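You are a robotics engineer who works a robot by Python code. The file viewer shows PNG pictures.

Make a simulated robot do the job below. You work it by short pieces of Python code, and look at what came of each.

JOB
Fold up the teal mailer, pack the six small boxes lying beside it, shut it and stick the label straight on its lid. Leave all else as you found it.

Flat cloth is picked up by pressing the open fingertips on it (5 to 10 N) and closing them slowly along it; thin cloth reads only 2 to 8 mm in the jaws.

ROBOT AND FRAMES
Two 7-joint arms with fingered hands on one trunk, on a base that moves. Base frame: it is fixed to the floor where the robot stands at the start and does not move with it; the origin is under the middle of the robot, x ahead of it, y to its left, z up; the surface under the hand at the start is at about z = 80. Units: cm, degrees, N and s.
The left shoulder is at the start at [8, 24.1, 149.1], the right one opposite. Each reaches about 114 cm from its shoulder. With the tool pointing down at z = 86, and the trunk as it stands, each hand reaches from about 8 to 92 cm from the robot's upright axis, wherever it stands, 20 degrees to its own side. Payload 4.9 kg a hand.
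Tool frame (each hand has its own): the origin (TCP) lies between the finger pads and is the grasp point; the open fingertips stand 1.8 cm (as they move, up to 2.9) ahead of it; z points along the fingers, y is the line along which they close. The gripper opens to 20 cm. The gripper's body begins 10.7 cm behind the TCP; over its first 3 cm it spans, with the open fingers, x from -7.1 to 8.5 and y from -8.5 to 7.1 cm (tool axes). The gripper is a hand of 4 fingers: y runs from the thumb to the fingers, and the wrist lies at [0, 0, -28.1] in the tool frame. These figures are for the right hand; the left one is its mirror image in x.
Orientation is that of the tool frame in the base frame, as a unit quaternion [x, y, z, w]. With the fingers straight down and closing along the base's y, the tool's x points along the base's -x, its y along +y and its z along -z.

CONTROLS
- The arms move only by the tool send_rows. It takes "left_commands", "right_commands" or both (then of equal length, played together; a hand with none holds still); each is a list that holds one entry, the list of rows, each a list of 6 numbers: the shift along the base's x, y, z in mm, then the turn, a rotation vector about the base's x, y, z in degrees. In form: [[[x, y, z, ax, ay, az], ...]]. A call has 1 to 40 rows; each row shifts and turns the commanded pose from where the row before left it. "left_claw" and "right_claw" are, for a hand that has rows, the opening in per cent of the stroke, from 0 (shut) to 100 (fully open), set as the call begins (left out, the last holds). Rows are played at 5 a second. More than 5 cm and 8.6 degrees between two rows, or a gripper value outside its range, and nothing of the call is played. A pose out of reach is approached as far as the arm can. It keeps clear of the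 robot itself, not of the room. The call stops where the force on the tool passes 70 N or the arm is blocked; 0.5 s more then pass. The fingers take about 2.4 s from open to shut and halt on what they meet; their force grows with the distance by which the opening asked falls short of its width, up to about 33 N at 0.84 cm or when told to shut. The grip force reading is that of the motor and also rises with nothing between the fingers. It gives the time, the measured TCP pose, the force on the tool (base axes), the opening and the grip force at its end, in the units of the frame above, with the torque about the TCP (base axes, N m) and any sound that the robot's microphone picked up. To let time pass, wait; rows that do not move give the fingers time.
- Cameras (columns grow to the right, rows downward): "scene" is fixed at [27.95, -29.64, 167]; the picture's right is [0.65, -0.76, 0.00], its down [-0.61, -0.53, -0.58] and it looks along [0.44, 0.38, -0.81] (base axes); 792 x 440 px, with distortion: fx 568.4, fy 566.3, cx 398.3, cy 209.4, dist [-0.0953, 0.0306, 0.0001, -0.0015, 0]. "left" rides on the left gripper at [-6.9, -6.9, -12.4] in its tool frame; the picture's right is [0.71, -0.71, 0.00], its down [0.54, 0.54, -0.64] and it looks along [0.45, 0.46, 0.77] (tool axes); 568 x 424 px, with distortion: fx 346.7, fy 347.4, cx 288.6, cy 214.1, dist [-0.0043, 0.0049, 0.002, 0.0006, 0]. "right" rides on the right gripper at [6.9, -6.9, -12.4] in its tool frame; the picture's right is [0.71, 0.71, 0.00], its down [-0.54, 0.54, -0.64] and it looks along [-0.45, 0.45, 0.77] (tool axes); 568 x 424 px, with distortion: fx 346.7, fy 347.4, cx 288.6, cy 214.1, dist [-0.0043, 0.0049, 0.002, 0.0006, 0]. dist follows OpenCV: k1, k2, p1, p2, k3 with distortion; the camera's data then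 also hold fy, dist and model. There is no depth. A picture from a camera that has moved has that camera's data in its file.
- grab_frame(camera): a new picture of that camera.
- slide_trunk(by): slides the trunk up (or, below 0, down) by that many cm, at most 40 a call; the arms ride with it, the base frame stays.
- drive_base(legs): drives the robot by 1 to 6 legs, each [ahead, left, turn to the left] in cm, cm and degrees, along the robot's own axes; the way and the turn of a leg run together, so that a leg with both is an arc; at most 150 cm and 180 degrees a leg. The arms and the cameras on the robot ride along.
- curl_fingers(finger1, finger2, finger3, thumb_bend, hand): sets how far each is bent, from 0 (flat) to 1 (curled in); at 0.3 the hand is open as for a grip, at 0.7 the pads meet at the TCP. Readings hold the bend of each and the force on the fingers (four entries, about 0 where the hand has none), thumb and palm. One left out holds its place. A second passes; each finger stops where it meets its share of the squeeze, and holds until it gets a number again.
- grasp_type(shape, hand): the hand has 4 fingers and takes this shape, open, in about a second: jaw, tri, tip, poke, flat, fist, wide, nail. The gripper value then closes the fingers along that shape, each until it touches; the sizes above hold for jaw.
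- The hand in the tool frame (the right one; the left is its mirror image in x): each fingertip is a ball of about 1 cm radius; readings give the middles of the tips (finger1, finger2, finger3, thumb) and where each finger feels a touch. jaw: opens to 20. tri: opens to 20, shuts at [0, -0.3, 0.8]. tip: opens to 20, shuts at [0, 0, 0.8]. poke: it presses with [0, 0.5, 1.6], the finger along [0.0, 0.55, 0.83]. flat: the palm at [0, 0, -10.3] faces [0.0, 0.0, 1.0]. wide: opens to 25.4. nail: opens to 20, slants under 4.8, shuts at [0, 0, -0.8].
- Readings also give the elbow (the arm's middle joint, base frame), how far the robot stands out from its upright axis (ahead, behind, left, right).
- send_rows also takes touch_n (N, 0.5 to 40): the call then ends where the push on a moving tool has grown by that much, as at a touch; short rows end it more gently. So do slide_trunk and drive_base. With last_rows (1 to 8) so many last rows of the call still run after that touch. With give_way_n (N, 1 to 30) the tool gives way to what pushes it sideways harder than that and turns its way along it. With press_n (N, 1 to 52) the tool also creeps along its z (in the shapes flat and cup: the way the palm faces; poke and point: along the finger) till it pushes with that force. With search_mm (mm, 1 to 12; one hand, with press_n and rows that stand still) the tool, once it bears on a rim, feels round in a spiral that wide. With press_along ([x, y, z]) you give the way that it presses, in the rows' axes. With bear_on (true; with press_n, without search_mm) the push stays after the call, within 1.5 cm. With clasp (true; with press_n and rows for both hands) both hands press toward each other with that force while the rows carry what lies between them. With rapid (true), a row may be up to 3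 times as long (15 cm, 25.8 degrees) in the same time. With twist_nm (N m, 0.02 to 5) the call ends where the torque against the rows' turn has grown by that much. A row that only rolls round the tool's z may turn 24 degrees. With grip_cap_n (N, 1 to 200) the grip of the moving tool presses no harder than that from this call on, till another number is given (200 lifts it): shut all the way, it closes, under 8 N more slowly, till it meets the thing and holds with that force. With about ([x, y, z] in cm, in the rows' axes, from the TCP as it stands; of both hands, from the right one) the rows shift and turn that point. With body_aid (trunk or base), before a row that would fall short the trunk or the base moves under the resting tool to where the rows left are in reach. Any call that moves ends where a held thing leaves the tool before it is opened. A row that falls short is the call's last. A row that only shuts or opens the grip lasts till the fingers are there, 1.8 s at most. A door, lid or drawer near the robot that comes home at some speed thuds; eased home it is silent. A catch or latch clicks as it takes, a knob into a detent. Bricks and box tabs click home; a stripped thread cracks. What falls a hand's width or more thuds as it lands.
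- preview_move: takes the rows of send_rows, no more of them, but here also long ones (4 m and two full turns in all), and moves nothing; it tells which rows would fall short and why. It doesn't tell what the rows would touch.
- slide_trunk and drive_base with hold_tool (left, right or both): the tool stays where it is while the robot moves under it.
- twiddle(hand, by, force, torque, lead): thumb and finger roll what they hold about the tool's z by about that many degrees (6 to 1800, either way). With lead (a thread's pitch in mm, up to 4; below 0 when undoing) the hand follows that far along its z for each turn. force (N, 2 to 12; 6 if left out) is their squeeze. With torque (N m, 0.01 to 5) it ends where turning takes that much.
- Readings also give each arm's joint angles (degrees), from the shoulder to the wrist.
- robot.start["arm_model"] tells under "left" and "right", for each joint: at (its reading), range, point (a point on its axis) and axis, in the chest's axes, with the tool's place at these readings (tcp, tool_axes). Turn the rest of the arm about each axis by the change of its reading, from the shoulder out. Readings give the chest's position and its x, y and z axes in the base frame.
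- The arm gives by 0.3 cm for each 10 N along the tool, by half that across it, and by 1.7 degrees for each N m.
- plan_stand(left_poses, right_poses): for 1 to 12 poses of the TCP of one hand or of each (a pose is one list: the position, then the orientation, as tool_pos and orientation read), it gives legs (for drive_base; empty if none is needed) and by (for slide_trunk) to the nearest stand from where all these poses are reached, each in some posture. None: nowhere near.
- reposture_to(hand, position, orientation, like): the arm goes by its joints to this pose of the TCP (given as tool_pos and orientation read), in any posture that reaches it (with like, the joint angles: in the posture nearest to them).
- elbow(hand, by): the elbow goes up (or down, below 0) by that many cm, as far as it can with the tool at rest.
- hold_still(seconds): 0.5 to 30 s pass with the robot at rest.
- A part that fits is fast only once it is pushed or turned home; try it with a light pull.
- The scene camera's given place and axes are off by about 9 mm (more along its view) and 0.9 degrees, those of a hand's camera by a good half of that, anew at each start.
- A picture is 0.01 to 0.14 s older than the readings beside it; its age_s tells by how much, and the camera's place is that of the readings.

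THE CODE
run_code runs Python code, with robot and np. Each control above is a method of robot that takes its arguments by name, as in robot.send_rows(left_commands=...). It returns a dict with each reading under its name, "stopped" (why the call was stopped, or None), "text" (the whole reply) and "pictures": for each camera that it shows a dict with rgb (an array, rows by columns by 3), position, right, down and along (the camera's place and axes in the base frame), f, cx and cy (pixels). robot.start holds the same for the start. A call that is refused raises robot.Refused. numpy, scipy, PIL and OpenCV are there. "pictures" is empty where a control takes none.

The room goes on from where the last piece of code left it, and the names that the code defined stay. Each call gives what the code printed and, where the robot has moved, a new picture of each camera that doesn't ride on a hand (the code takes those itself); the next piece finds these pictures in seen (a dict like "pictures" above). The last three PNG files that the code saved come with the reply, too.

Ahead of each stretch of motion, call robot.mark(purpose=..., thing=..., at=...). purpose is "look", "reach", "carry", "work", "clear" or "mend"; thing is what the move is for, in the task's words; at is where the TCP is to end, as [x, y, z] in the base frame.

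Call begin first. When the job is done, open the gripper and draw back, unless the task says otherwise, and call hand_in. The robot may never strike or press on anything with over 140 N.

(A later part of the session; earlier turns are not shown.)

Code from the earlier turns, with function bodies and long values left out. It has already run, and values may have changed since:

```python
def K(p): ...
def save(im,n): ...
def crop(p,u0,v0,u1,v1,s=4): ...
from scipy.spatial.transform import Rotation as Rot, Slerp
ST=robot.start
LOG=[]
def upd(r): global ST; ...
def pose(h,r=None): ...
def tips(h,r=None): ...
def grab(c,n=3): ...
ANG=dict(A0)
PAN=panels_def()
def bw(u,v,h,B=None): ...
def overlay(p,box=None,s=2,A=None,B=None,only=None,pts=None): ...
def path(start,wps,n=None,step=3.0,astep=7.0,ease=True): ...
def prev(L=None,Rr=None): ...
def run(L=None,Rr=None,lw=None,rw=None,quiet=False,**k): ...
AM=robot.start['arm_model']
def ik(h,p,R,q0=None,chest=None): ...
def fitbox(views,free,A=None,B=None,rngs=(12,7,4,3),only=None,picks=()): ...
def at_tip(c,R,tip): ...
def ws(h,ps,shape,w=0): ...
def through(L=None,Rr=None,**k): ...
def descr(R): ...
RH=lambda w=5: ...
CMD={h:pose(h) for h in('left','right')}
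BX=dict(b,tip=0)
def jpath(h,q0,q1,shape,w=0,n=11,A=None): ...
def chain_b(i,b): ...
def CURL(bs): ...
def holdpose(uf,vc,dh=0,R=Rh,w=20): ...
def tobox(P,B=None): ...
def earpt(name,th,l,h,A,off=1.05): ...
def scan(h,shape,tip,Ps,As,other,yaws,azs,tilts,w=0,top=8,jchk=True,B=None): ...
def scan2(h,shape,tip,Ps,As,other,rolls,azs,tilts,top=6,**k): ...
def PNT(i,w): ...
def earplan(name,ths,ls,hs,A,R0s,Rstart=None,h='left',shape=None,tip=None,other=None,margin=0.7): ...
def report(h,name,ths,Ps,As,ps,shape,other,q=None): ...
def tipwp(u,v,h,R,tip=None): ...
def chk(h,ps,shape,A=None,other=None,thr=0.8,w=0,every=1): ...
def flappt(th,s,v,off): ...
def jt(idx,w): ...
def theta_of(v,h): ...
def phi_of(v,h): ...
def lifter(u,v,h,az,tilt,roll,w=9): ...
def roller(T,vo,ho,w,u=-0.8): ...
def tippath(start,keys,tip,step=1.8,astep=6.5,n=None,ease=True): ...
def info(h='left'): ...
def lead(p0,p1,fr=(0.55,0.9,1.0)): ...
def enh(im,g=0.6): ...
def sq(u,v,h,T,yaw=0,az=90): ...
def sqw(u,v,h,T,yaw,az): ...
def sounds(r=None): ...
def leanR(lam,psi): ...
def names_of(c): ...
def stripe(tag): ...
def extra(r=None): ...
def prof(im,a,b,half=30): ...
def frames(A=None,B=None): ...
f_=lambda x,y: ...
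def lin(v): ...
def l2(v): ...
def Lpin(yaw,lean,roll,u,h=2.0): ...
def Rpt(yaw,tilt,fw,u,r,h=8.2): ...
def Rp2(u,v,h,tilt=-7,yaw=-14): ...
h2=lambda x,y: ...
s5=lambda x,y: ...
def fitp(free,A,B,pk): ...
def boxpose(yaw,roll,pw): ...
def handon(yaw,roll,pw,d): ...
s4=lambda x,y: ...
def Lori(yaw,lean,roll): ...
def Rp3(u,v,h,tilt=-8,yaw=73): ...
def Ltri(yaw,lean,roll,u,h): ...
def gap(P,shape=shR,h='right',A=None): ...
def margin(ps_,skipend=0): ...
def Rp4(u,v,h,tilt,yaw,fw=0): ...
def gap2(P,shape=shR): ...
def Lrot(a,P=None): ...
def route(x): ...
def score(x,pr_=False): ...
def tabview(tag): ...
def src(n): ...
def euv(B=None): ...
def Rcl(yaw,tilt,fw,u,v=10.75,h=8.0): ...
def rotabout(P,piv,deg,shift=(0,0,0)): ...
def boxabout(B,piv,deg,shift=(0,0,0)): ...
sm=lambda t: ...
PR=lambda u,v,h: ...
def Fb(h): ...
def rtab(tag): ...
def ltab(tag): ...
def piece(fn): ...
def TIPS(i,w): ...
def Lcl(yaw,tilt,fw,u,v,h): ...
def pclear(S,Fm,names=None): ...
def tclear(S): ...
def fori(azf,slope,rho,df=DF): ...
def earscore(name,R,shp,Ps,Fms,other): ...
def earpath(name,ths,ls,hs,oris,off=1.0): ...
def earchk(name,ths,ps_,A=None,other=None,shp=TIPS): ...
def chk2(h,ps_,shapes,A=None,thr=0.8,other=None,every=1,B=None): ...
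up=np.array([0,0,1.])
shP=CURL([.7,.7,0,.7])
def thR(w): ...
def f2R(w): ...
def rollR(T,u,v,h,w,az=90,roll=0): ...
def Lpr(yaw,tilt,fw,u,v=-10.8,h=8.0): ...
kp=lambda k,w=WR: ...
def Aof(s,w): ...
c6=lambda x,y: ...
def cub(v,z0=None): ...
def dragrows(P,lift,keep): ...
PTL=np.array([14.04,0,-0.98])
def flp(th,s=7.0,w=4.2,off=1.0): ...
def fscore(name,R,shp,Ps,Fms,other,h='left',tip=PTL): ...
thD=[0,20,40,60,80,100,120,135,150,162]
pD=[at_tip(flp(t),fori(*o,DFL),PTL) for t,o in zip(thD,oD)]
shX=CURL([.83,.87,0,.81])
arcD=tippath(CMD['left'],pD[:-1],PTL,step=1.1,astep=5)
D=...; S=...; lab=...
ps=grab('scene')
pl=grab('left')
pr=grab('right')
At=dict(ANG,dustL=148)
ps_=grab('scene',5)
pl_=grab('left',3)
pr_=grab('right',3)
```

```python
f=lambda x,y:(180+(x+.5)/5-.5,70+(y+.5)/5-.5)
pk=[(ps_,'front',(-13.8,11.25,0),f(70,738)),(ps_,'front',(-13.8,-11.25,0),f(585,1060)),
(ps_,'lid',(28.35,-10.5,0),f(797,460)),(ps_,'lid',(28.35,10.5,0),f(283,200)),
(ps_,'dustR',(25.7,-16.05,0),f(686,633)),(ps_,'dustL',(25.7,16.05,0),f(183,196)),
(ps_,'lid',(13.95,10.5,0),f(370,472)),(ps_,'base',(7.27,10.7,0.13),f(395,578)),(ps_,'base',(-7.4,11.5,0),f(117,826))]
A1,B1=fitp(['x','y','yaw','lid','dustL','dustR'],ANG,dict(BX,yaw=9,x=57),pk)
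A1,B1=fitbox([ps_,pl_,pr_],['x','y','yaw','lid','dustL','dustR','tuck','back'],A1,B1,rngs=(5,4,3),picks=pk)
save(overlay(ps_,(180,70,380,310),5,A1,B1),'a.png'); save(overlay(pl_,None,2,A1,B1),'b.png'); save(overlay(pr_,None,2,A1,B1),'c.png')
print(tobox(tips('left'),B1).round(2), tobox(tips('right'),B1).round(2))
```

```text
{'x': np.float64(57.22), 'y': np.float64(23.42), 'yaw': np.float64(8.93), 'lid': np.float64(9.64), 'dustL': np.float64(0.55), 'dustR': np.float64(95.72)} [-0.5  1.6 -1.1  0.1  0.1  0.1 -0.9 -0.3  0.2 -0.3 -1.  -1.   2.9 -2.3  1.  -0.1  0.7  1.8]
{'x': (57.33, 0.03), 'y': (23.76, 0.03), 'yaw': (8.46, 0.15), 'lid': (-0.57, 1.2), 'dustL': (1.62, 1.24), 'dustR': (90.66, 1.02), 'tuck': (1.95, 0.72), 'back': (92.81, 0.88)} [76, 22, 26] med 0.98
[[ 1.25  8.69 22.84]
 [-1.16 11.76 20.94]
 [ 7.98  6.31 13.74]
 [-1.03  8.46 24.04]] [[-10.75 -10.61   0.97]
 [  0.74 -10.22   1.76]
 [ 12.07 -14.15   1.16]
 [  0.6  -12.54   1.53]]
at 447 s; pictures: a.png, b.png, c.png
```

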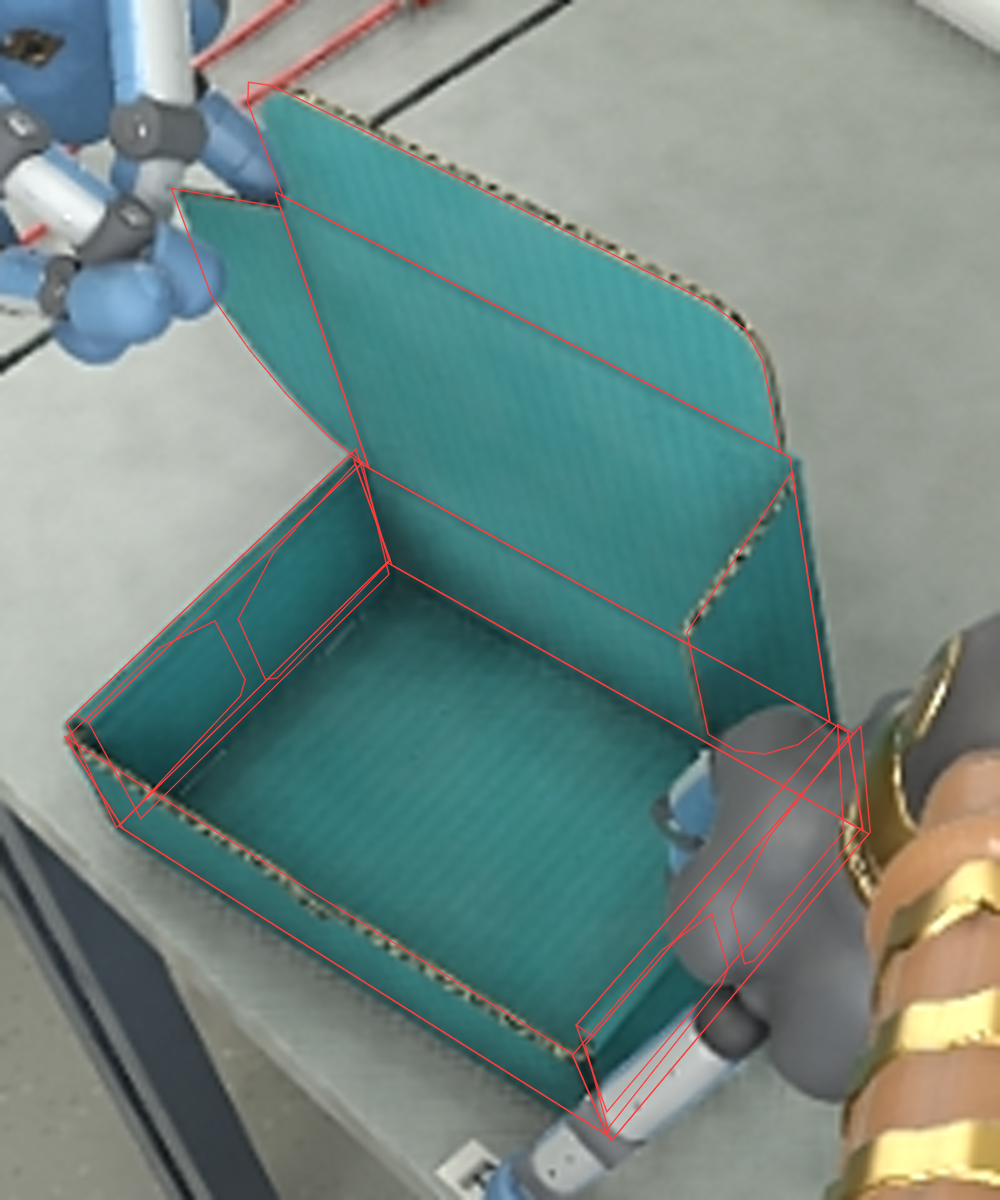

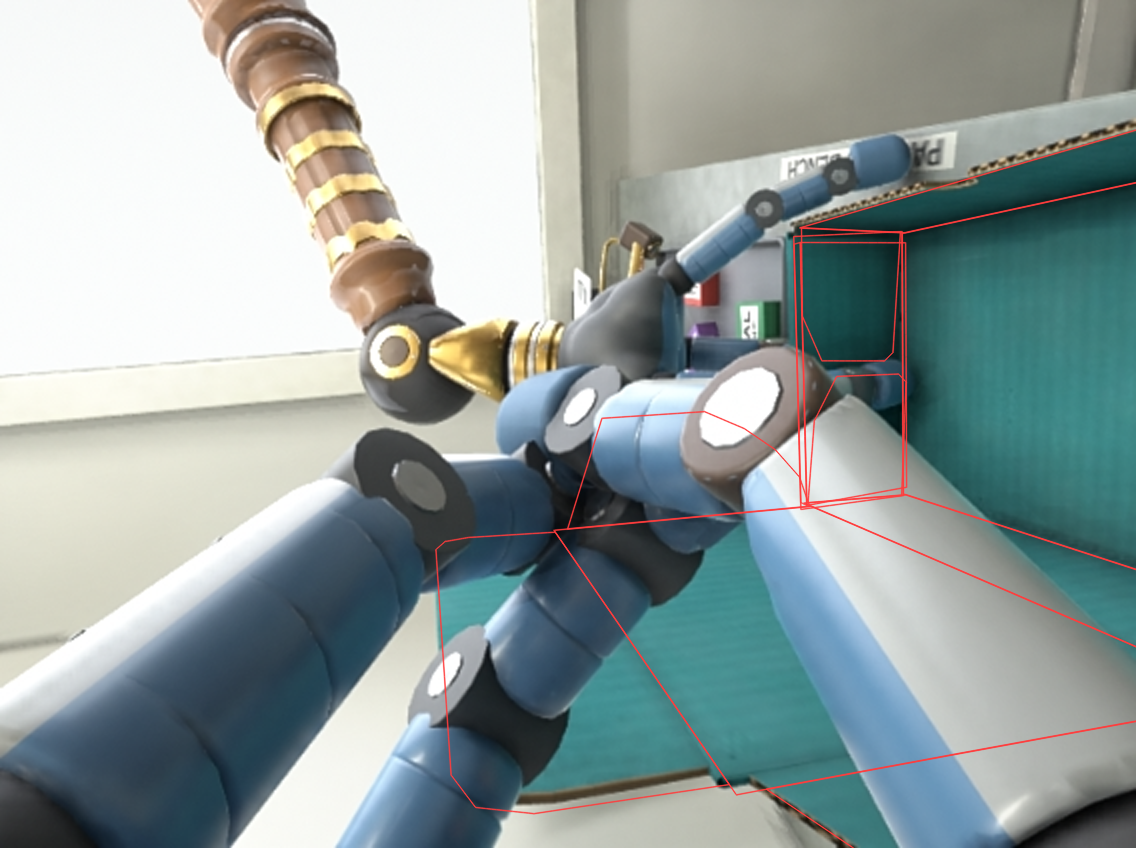

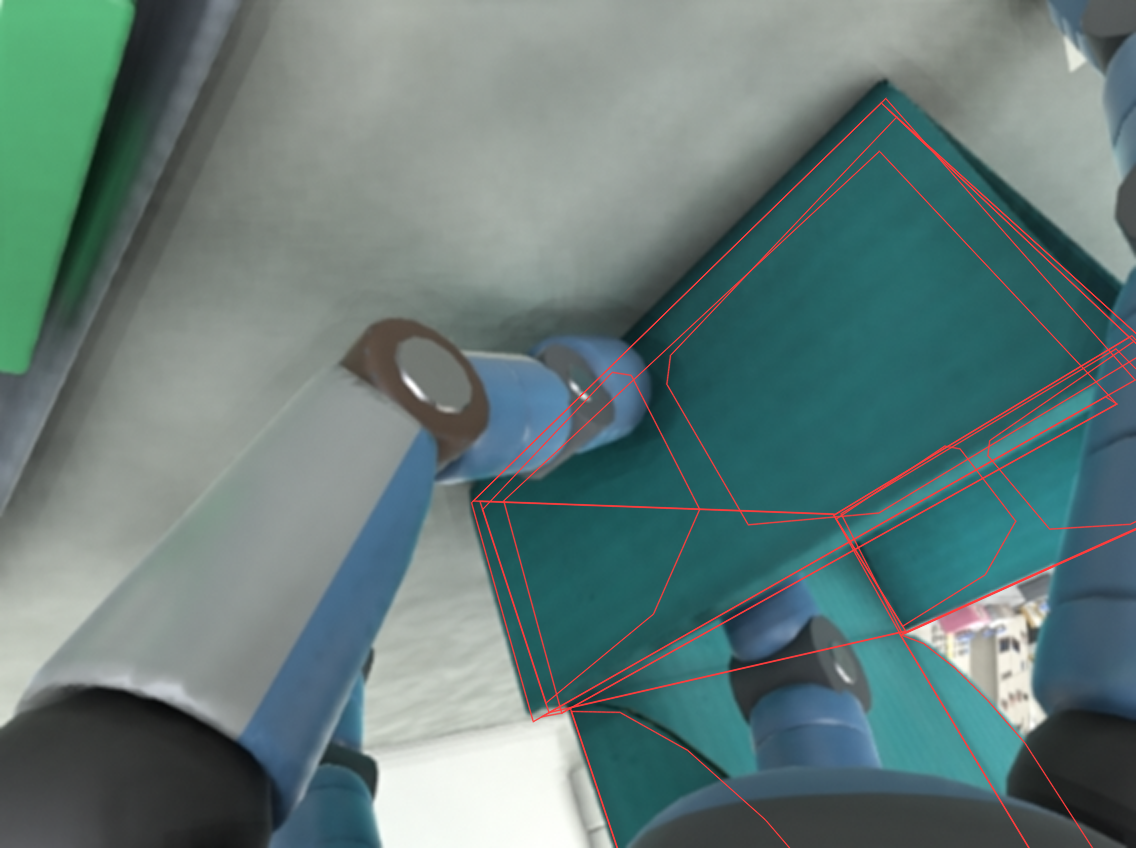

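```python
BX.update({k:B1[k] for k in ('x','y','yaw')}); ANG.update(back=92.8,lid=0,dustL=1.6,dustR=90.5,tuck=2)
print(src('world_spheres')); 
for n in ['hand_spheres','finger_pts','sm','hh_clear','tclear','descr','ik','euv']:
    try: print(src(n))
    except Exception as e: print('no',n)
print('CURL',type(CURL), CURL if not isinstance(CURL,dict) else {k:np.round(v,2) for k,v in CURL.items()})
print('shP',shP,'shX',shX)
p,R=pose('left'); Rb=Rot.from_euler('z',BX['yaw'],degrees=True)
print(tobox(p),(Rb.inv()*R).as_matrix().round(2))
print({k:ST[k] for k in ST if k.startswith('left') })
```

```text
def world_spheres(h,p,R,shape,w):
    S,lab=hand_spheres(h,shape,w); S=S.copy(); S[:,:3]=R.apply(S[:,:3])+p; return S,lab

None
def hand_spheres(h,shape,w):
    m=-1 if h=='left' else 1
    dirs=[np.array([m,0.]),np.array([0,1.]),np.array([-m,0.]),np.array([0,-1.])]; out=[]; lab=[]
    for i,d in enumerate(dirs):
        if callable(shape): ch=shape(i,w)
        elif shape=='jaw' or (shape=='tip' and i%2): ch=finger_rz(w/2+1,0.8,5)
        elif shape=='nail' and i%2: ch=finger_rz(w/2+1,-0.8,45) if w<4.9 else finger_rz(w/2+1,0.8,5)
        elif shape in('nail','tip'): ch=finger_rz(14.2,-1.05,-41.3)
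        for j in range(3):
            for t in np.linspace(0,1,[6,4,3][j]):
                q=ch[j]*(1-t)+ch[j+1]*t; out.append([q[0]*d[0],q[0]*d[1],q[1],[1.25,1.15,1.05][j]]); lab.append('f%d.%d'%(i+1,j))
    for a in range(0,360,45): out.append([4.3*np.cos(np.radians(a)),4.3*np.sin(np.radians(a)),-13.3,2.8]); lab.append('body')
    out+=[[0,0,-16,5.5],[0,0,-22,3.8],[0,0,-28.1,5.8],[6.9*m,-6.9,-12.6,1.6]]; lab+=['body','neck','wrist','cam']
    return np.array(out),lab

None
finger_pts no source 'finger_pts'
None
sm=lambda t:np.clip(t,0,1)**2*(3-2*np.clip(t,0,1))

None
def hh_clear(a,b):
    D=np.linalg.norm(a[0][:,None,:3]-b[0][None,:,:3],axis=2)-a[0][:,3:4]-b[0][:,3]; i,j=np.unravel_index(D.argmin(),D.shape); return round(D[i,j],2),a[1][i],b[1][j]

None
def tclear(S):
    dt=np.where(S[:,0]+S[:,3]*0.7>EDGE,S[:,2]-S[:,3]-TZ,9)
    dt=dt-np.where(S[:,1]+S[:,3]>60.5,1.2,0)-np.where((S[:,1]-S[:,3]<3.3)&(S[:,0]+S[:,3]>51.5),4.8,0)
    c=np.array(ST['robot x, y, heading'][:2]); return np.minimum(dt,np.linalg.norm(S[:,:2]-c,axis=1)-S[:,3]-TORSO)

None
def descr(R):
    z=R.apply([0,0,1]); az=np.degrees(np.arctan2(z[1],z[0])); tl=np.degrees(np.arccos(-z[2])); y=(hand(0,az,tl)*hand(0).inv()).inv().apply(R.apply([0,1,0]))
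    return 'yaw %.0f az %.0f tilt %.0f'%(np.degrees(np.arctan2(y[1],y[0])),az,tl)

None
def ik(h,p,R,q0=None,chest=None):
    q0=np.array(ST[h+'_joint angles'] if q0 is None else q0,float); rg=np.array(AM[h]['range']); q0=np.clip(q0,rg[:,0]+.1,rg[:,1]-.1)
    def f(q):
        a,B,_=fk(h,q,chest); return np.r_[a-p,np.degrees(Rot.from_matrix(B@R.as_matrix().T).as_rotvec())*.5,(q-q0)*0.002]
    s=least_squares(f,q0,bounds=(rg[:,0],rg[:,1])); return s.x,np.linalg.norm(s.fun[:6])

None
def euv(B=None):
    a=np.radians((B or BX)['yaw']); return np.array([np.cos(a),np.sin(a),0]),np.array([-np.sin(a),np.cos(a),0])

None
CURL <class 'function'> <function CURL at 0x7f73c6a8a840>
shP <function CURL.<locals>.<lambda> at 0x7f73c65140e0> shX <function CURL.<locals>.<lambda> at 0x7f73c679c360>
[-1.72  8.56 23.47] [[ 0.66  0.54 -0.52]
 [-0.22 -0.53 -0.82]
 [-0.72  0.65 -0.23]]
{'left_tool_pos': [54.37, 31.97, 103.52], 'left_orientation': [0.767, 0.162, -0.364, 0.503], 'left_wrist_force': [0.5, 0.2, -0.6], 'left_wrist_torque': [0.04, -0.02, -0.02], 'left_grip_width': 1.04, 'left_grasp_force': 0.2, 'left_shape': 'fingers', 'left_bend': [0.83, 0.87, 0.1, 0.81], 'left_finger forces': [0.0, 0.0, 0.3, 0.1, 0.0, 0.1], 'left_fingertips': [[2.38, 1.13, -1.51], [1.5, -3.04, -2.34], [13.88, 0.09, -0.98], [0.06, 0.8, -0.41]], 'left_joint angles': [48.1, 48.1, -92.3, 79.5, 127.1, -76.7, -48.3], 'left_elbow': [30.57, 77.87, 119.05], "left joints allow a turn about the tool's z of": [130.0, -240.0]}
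at 447 s; pictures: none, as the robot has not moved
```

```python
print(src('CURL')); 
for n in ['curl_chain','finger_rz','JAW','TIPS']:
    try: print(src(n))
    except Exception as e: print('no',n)
for b in [0.3,0.4,0.45,0.5,0.55,0.6,0.65,0.68,0.7]:
    print(b,np.round(CURL(b,b,b,b)(0,0) ,2).tolist())
S,lab=ws('left',pose('left'),shX); D=pclear(S,frames())
print({n:(lab[d.argmin()],round(d.min(),1)) for n,d in D.items() if d.min()<3})
print([(l,tobox(s[:3]).round(1).tolist()) for s,l in zip(S,lab) if l.startswith('f3')])
# logged bends vs tips
seen_={}
for r in LOG:
    for h in('left','right'):
        if h+'_bend' in r and r.get(h+'_shape')=='fingers':
            for i,(b,t) in enumerate(zip(r[h+'_bend'],r[h+'_fingertips'])):
                if r[h+'_finger forces'][[0,1,2,4][i]]<1: seen_[round(b,2)]=(round(float(np.hypot(t[0],t[1])),2),t[2])
print(sorted(seen_.items()))
```

```text
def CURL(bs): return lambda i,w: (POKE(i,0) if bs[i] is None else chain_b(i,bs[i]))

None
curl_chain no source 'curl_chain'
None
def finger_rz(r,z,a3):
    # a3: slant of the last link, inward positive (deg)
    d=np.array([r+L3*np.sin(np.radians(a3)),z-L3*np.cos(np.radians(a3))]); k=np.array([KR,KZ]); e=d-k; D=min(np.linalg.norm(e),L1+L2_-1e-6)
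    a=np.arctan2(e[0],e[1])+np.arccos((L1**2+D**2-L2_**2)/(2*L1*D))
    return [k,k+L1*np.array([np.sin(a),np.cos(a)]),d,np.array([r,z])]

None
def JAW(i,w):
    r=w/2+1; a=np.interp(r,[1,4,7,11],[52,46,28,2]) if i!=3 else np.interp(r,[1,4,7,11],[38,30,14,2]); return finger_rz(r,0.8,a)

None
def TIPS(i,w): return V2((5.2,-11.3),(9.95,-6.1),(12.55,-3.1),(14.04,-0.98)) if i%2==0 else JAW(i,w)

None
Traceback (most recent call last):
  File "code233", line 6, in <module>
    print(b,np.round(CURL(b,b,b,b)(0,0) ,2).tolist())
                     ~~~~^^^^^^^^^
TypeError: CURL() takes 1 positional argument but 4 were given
at 447 s; pictures: none, as the robot has not moved
```

```python
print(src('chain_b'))
for b in [0.3,0.4,0.45,0.5,0.55,0.6,0.65,0.68,0.7]:
    print(b,np.round(chain_b(0,b),2).tolist(),np.round(chain_b(3,b)[-1],2).tolist())
S,lab=ws('left',pose('left'),shX); D=pclear(S,frames())
print({n:(lab[d.argmin()],round(d.min(),1)) for n,d in D.items() if d.min()<3})
print([(l,tobox(s[:3]).round(1).tolist()) for s,l in zip(S,lab) if l.startswith('f3')])
seen_={}
for r in LOG:
    for h in('left','right'):
        if isinstance(r,dict) and h+'_bend' in r and r.get(h+'_shape')=='fingers':
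            for i,(b,t) in enumerate(zip(r[h+'_bend'],r[h+'_fingertips'])):
                if r[h+'_finger forces'][[0,1,2,4][i]]<1: seen_[(i,round(b,2))]=(round(float(np.hypot(t[0],t[1])),2),t[2])
print(sorted(seen_.items()))
```

```text
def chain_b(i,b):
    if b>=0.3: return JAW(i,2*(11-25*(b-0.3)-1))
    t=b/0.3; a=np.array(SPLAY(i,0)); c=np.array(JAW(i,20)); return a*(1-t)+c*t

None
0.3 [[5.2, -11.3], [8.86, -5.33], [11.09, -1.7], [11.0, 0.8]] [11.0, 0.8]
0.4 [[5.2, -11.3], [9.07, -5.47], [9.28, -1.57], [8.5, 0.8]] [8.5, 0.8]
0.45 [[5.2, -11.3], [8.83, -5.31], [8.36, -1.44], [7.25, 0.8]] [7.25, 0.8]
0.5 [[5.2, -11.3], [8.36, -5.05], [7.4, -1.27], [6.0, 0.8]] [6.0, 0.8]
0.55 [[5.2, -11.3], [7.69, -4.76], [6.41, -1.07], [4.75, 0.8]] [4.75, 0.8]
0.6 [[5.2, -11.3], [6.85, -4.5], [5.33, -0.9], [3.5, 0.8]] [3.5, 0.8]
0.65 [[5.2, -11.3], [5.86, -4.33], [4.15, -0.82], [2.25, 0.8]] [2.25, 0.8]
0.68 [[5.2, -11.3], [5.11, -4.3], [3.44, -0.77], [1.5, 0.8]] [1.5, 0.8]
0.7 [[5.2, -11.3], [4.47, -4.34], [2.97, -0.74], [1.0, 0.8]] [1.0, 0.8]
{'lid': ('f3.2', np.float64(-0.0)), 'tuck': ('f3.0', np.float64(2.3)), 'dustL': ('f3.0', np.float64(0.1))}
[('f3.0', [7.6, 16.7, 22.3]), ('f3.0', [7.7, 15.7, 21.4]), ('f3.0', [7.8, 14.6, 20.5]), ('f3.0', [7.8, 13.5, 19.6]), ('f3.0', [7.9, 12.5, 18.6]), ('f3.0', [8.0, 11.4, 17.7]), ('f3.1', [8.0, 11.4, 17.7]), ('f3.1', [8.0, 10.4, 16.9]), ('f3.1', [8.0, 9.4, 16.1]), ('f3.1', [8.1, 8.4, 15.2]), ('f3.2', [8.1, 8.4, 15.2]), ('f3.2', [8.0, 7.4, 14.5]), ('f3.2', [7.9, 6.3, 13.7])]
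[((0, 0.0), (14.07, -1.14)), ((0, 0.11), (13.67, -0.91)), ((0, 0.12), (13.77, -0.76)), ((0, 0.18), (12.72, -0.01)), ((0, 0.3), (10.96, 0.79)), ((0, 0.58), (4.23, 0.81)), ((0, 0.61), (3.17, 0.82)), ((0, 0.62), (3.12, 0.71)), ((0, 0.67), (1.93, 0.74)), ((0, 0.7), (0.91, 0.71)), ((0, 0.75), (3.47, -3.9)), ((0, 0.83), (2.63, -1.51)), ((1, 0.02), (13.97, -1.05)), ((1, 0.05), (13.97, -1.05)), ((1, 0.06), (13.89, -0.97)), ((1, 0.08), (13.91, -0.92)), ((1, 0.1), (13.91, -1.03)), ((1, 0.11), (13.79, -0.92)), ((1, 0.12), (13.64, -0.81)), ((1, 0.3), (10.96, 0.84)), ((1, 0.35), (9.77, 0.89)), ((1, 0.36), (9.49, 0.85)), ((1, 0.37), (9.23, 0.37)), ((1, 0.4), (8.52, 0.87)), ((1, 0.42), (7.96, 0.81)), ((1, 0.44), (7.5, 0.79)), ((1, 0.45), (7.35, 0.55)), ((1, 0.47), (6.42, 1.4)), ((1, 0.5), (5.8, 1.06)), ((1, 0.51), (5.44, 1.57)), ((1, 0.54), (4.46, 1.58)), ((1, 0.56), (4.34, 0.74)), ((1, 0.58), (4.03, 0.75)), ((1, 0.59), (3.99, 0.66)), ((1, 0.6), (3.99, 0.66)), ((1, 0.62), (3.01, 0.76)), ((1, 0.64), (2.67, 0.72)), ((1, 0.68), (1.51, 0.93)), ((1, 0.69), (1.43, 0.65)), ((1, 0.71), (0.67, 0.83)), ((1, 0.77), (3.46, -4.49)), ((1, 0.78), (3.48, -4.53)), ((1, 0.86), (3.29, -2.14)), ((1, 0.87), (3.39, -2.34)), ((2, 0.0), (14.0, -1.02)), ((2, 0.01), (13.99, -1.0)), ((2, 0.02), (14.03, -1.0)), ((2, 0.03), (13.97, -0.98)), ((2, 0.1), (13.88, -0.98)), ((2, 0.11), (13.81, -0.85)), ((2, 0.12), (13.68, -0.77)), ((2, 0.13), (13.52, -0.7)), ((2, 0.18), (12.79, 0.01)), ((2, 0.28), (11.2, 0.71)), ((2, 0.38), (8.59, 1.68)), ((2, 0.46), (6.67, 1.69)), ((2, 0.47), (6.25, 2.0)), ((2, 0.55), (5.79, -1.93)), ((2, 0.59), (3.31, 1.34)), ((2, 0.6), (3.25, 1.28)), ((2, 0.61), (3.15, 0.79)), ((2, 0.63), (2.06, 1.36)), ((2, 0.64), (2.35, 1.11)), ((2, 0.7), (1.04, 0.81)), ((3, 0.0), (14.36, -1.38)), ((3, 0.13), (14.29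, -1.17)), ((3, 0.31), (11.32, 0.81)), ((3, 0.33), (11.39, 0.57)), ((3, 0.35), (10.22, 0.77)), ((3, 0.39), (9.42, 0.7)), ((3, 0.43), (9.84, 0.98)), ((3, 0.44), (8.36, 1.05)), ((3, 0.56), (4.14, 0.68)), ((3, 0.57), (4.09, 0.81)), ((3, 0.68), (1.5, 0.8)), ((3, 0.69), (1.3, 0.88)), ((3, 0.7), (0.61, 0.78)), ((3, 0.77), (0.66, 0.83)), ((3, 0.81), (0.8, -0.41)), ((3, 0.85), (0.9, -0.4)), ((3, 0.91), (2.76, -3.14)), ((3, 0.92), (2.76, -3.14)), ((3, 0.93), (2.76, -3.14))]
at 447 s; pictures: none, as the robot has not moved
```

```python
def RB(B=None): return Rot.from_euler('z',(B or BX)['yaw'],degrees=True)
def sideL(yaw=0,dip=15):
    "left hand from the left, z toward -v dipping, thumb toward -u; yaw>0: hand comes from behind"
    d=np.radians(dip); z=np.array([0,-np.cos(d),-np.sin(d)]); y=np.array([1.,0,0]); x=np.cross(y,z)
    return RB()*Rot.from_euler('z',-yaw,degrees=True)*Rot.from_matrix(np.c_[x,y,z])
eu,ev=euv()
p0,R0=CMD['left']; print(p0-pose('left')[0])
out=path((p0,R0),[(p0+eu*1.8+ev*3+up*2,R0),(p0+eu*4.0+ev*13.5+up*4.5,R0)],step=3.2)
TH=np.array([0,-6.0,0.8]); shT=CURL([0.68,0.68,0.68,0.5])
Rs=sideL(5,15)
A85=dict(ANG,back=85.5)
app=tippath(out[-1],[at_tip(bw(8.5,22.5,18.5),Slerp([0,1],Rot.concatenate([R0,Rs]))(0.7),TH),at_tip(bw(10.8,18.5,14),Rs,TH),at_tip(bw(10.0,15.0,13.2),Rs,TH)],TH,step=3.0)
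oth=ws('right',pose('right'),TIPS,0.8)
print('out'); chk2('left',out,shX,ANG,1.0,oth); print('out85'); chk2('left',out,shX,A85,1.0,oth)
print('app'); chk2('left',app,shT,A85,1.2,oth); print('app splayed'); chk2('left',app[:4],shP,A85,1.2,oth)
print(len(out),len(app),tobox(out[-1][0]+out[-1][1].apply(PTL)).round(1))
swp=tippath(app[-1],[at_tip(bw(3,14,13.2),Rs,TH),at_tip(bw(2,11,13.2),Rs,TH),at_tip(bw(3.3,7,13.2),Rs,TH)],TH,step=2.5)
prev(out+app+swp)
for s in [out[-1],app[-1],swp[-1]]: q,e=ik('left',*s); print(q.round(0),round(e,2))
print(AM['left']['range'])
```

```text
[-0.1   0.02  0.23]
out
0 [-1.1  9.6 24.5] {'lid:f3.2': 0.7, 'dustL:f3.0': 0.9} 
out85
0 [-1.1  9.6 24.5] {'lid:f3.1': -1.3, 'dustL:f3.0': -1.2} 
1 [-0.  11.6 25.7] {'lid:f3.2': -0.2, 'dustL:f3.1': -0.3} 
2 [ 0.6 13.9 26.6] {'lid:f3.2': 0.7, 'dustL:f3.2': 0.4} 
3 [ 1.1 16.3 27.3] {'dustL:f3.2': 0.9} 
app
10 [16.4 16.4 13.6] {'dustL:f4.2': 0.9} 
11 [16.  15.2 13.4] {'dustL:f4.2': 0.2} 
app splayed
7 12 [12.  19.8 18.3]
every row is in reach
left fingertips at the last pose, as now bent (base frame): [[66.5, 34.5, 91.4], [62.4, 34.7, 92.4], [65.3, 36.9, 80.0], [66.3, 32.8, 93.3]]
[ 56.  54. -90.  77. 131. -89. -50.] 0.0
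[ 42.  48. -88.  51. 138. -67. -20.] 0.0
[ 47.  45. -95.  68. 133. -54. -13.] 0.0
[[-107.0, 107.0], [-66.0, 124.0], [-147.0, 147.0], [2.0, 147.0], [-164.0, 164.0], [-115.0, 115.0], [-172.0, 172.0]]
at 447 s; pictures: scene
```

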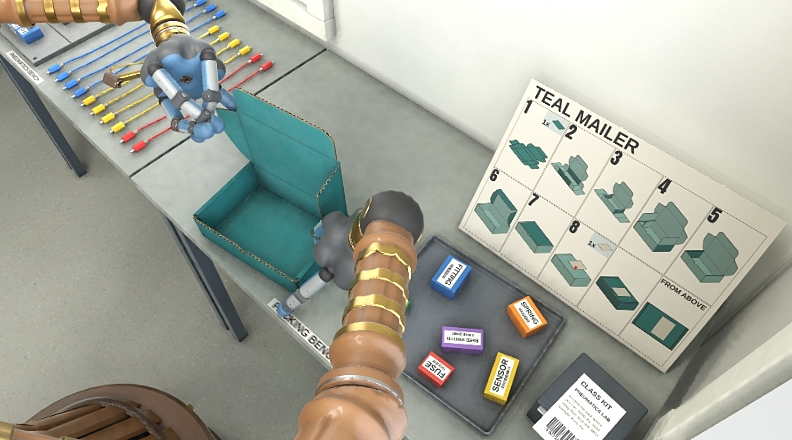

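```python
robot.mark(purpose='mend',thing='left dust flap of the teal mailer',at=[round(float(x),1) for x in app[-1][0]])
through(out)
r=upd(robot.curl_fingers(finger1=0.68,finger2=0.68,finger3=0.68,thumb_bend=0.5,hand='left')); info('left'); print(ST['left_bend'],ST['left_fingertips'])
ps_=grab('scene',3); pl_=grab('left',2)
A1,B1=fitbox([ps_],['x','y','yaw','back','lid','dustL','tuck'],dict(ANG,back=88),BX,rngs=(9,5,3))
save(overlay(ps_,(150,20,400,310),4,A1,B1),'a.png'); save(overlay(pl_,None,2,A1,B1),'b.png')
```

```text
t 449.0 stopped: None
left pos [ 56.41  45.91 107.86] z [-0.39 -0.89 -0.23] y [ 0.62 -0.44  0.65] F [-0.1, 0.1, 0.2] w 1.04 fingers ff [0.1, 0.1, 0.1, 0.0, 0.0, 0.1]
   q [56.8, 53.6, -90.5, 77.2, 131.1, -88.9, -50.2] elb [28.31, 83.68, 122.56] tips [[59.32, 46.48, 107.22], [56.48, 49.15, 105.32], [66.42, 45.13, 97.95], [57.11, 45.92, 108.43]]
  + right_still pressing with 16
  + right_touch [None, [0.11, 1.61, 0.62], None, [0.02, 0.72, 0.39]]
  + left joints allow a turn about the tool's z of [130.0, -240.0]
450.2 stop None w 2.29 F [-0.2, 0.1, 0.7] ff [0.1, 0.0, 0.0, 0.0, 0.1, 0.0] tips [[1.57, 21.79, 28.28], [2.24, 23.15, 26.83], [7.56, 19.1, 21.05], [-0.04, 23.52, 25.15]] | other [-2.2, -1.4, 16.2] [0.1, 20.2, 0.1, 0.1, 21.2, 0.1]
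[0.71, 0.79, 0.38, 0.58] [[-0.79, 0.02, 0.5], [0.4, -1.28, -0.63], [8.95, -0.03, 1.24], [0.03, -3.81, 0.64]]
{'x': (57.76, 0.15), 'y': (24.33, 0.05), 'yaw': (8.01, 0.28), 'back': (78.95, 2.48), 'lid': (18.85, 3.43), 'dustL': (14.01, 2.11), 'tuck': (0.98, 2.18)} [99] med 0.37
at 450 s; pictures: scene, a.png, b.png
```

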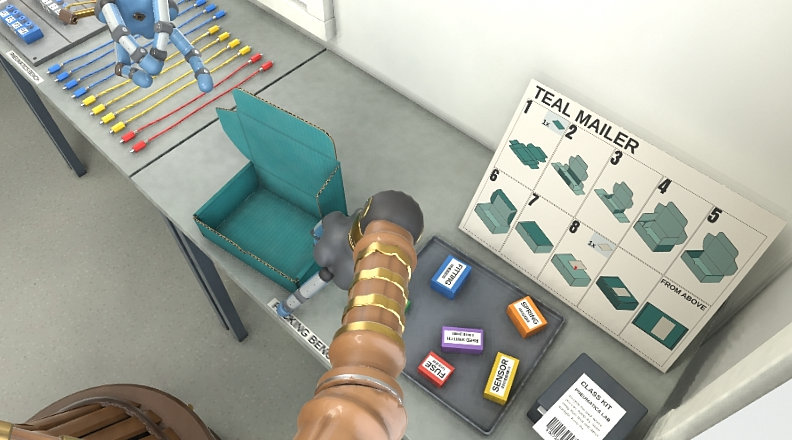

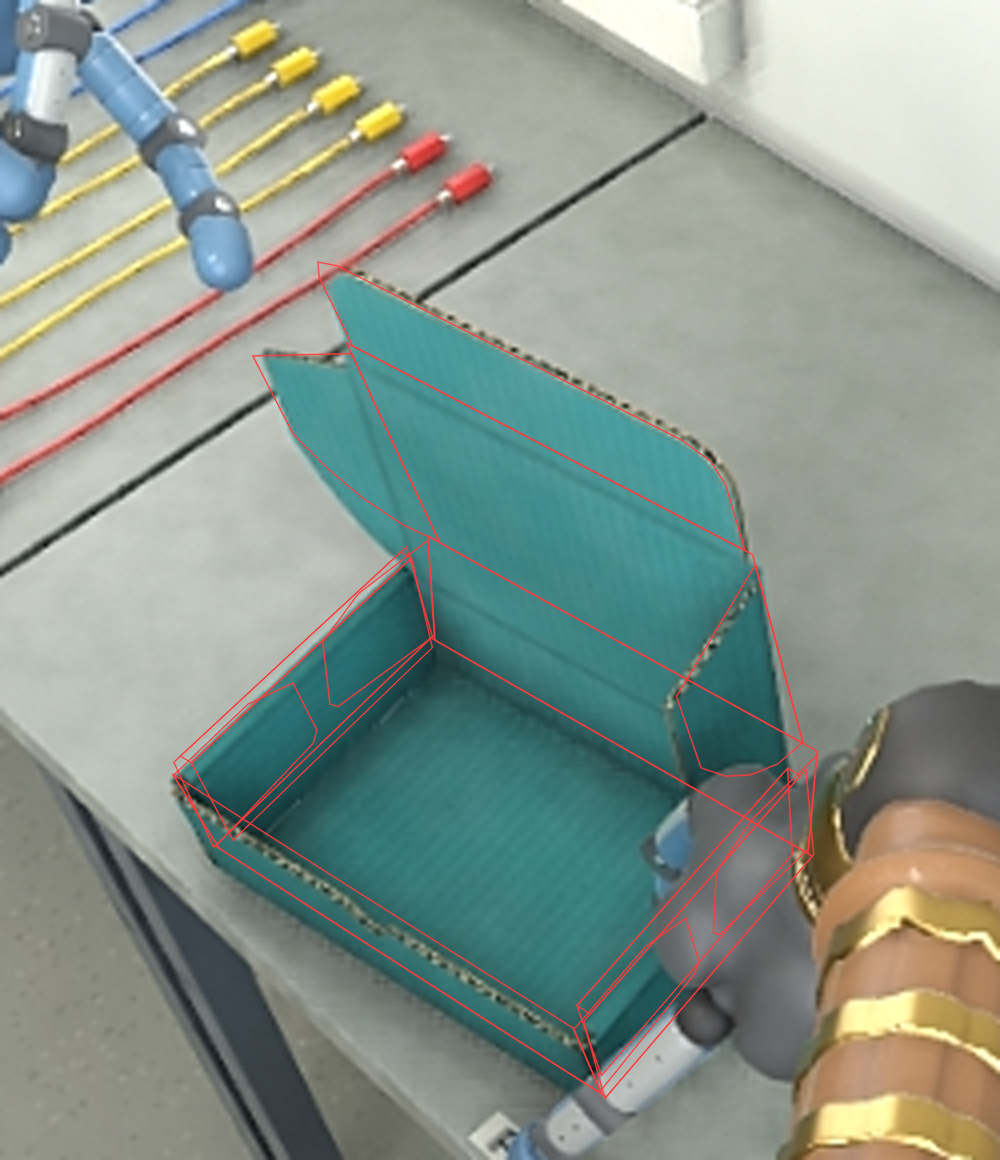

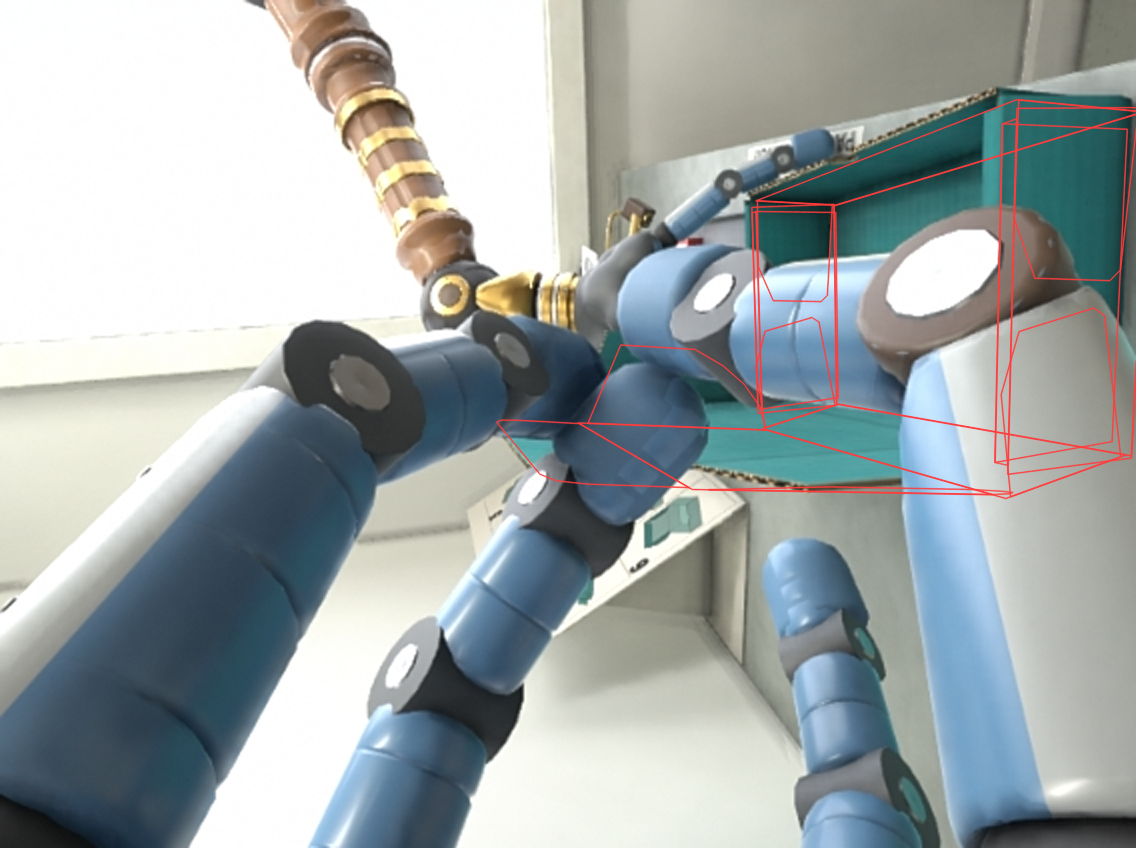

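```python
ps_=grab('scene',5); pl_=grab('left',3); pr_=grab('right',2)
r=robot.grab_frame(camera='left'); print([k for k in r if k!='pictures'][:10])
pk=[(ps_,n,q,uv) for _,n,q,uv in pk]
A1,B1=fitbox([ps_,pl_,pr_],['x','y','yaw','back','lid','dustL','tuck'],ANG,BX,rngs=(4,3,3),picks=pk)
save(overlay(ps_,(180,70,380,310),5,A1,B1),'a.png'); save(overlay(pl_,None,2,A1,B1),'b.png')
```

```text
['stopped', 'text', 'taken']
{'x': (57.34, 0.02), 'y': (23.77, 0.03), 'yaw': (8.54, 0.09), 'back': (92.29, 0.64), 'lid': (0.38, 0.88), 'dustL': (2.12, 0.72), 'tuck': (1.05, 0.69)} [91, 57, 24] med 0.53
at 450 s; pictures: a.png, b.png
```

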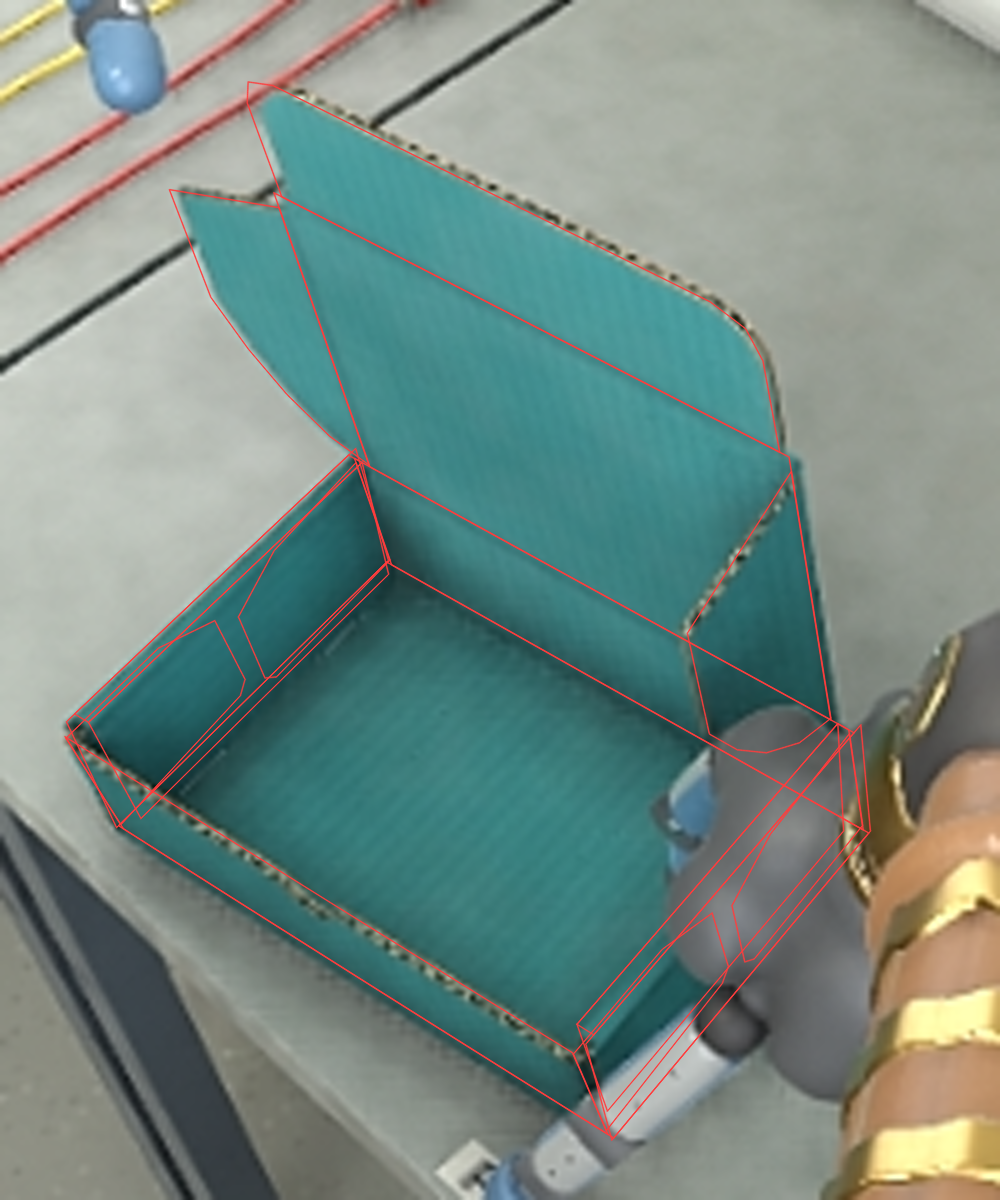

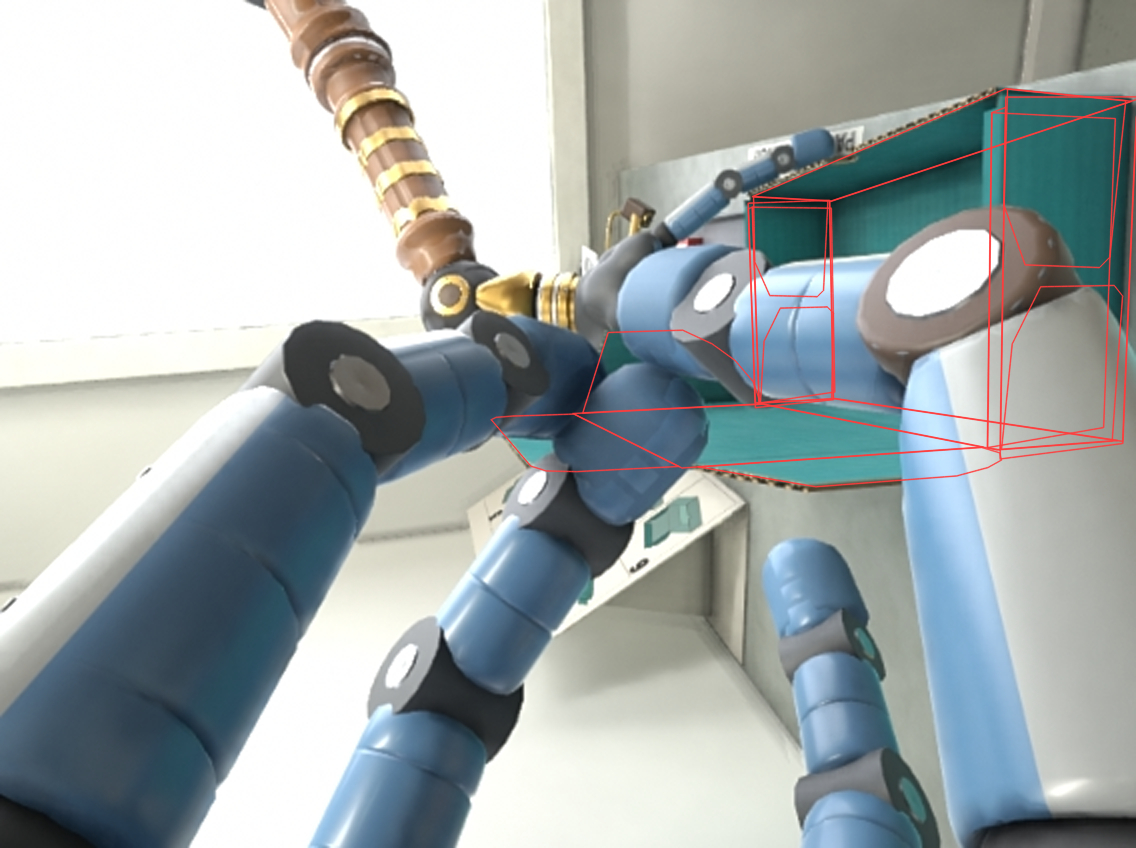

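```python
BX.update({k:B1[k] for k in ('x','y','yaw')}); ANG.update(back=92.4,lid=0.2,dustL=2,tuck=1)
robot.mark(purpose='work',thing='teal mailer (hold it down)',at=[round(float(x),1) for x in pose('right')[0]])
r=upd(robot.send_rows(right_commands=[[[0]*6]*6],press_n=31,press_along=[0,0,-1],bear_on=True,grip_cap_n=26))
info('right'); info('left'); print(ST['left_bend'],ST['left_fingertips']); extra()
```

```text
451.9 stop None w 0.84 F [-5.6, -3.1, 29.4] ff [2.1, 29.2, 1.1, 0.1, 32.5, 0.0] tips [[-10.91, -10.67, 0.86], [0.69, -10.36, 1.57], [12.02, -14.2, 0.8], [0.47, -12.62, 1.5]] | other [-0.4, 0.8, -0.1] [0.0, 0.0, 0.1, 0.1, 0.0, 0.0]
451.9 stop None w 4.66 F [-0.4, 0.8, -0.1] ff [0.0, 0.0, 0.1, 0.1, 0.0, 0.0] tips [[0.88, 21.62, 28.75], [2.6, 20.72, 28.69], [3.08, 20.92, 26.26], [-1.33, 24.57, 23.87]] | other [-5.6, -3.1, 29.4] [2.1, 29.2, 1.1, 0.1, 32.5, 0.0]
[0.68, 0.68, 0.65, 0.5] [[-1.42, 0.06, 0.95], [-0.05, 1.43, 0.8], [1.97, 0.0, 0.94], [0.0, -5.88, 0.8]]
   extra: [('right_still pressing with', 31)]
at 452 s; pictures: scene
```

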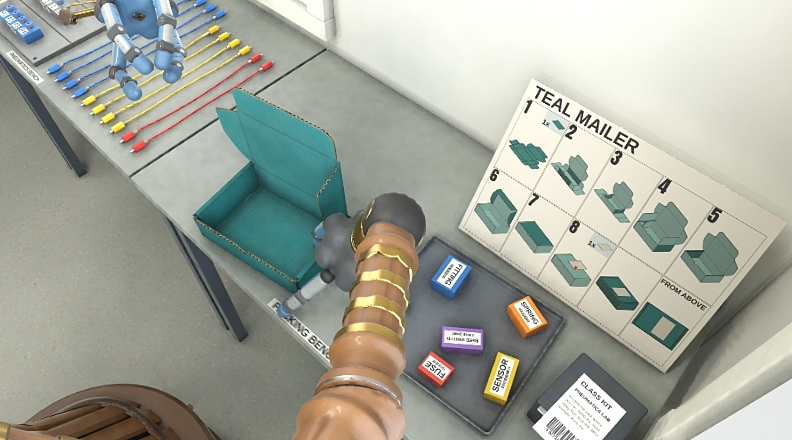

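```python
TH=np.array([0,-5.9,0.8]); Rs=sideL(5,15); p0,R0=CMD['left']
app=tippath((p0,R0),[at_tip(bw(7.5,22,18.3),Slerp([0,1],Rot.concatenate([R0,Rs]))(0.7),TH),at_tip(bw(10.0,18.0,14),Rs,TH),at_tip(bw(9.2,15.2,13.2),Rs,TH),at_tip(bw(6.5,14.9,13.2),Rs,TH),at_tip(bw(3.9,14.5,13.2),Rs,TH)],TH,step=2.6)
chk2('left',app,shT,ANG,0.8,ws('right',pose('right'),TIPS,0.8)); print(len(app))
robot.mark(purpose='work',thing='left dust flap of the teal mailer',at=[round(float(x),1) for x in app[-1][0]])
through(app); info('left')
ps_=grab('scene',3); pl_=grab('left',2)
save(enh(crop(ps_,170,40,380,310,4),0.7),'a.png'); save(enh(crop(pl_,0,0,568,424,2),0.8),'b.png')
```

```text
11 [14.9 15.3 13.4] {'dustL:f4.2': 0.8} 
12 [12.5 15.2 13.4] {'dustL:f4.2': -0.9} 
15
t 455.4 stopped: None
left pos [65.01 39.9  93.15] z [ 0.07 -0.96 -0.26] y [1.   0.07 0.  ] F [2.4, 2.4, -0.5] w 4.49 fingers ff [0.0, 0.0, 0.0, 0.0, 3.4, 0.0]
   q [54.4, 45.6, -97.0, 67.6, 133.5, -59.1, -15.2] elb [27.16, 79.34, 117.46] tips [[65.16, 38.63, 94.28], [66.49, 39.22, 92.99], [65.01, 39.51, 91.47], [59.29, 38.71, 92.93]]
  + left_touch [None, None, None, [-0.45, -6.18, 1.73]]
  + right_still pressing with 31
  + right_touch [[12.4, -0.54, 1.24], [0.25, 1.74, 0.68], [-12.26, -0.52, 1.27], [0.27, 0.84, 0.48]]
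  + left joints allow a turn about the tool's z of [160.0, -200.0]
455.4 stop None w 4.49 F [2.4, 2.4, -0.5] ff [0.0, 0.0, 0.0, 0.0, 3.4, 0.0] tips [[9.94, 13.53, 14.23], [11.34, 13.92, 12.94], [9.92, 14.43, 11.42], [4.14, 14.48, 12.88]] | other [-2.2, -3.3, 29.5] [3.2, 30.2, 1.6, 0.0, 29.5, 0.0]
at 456 s; pictures: scene, a.png, b.png
```

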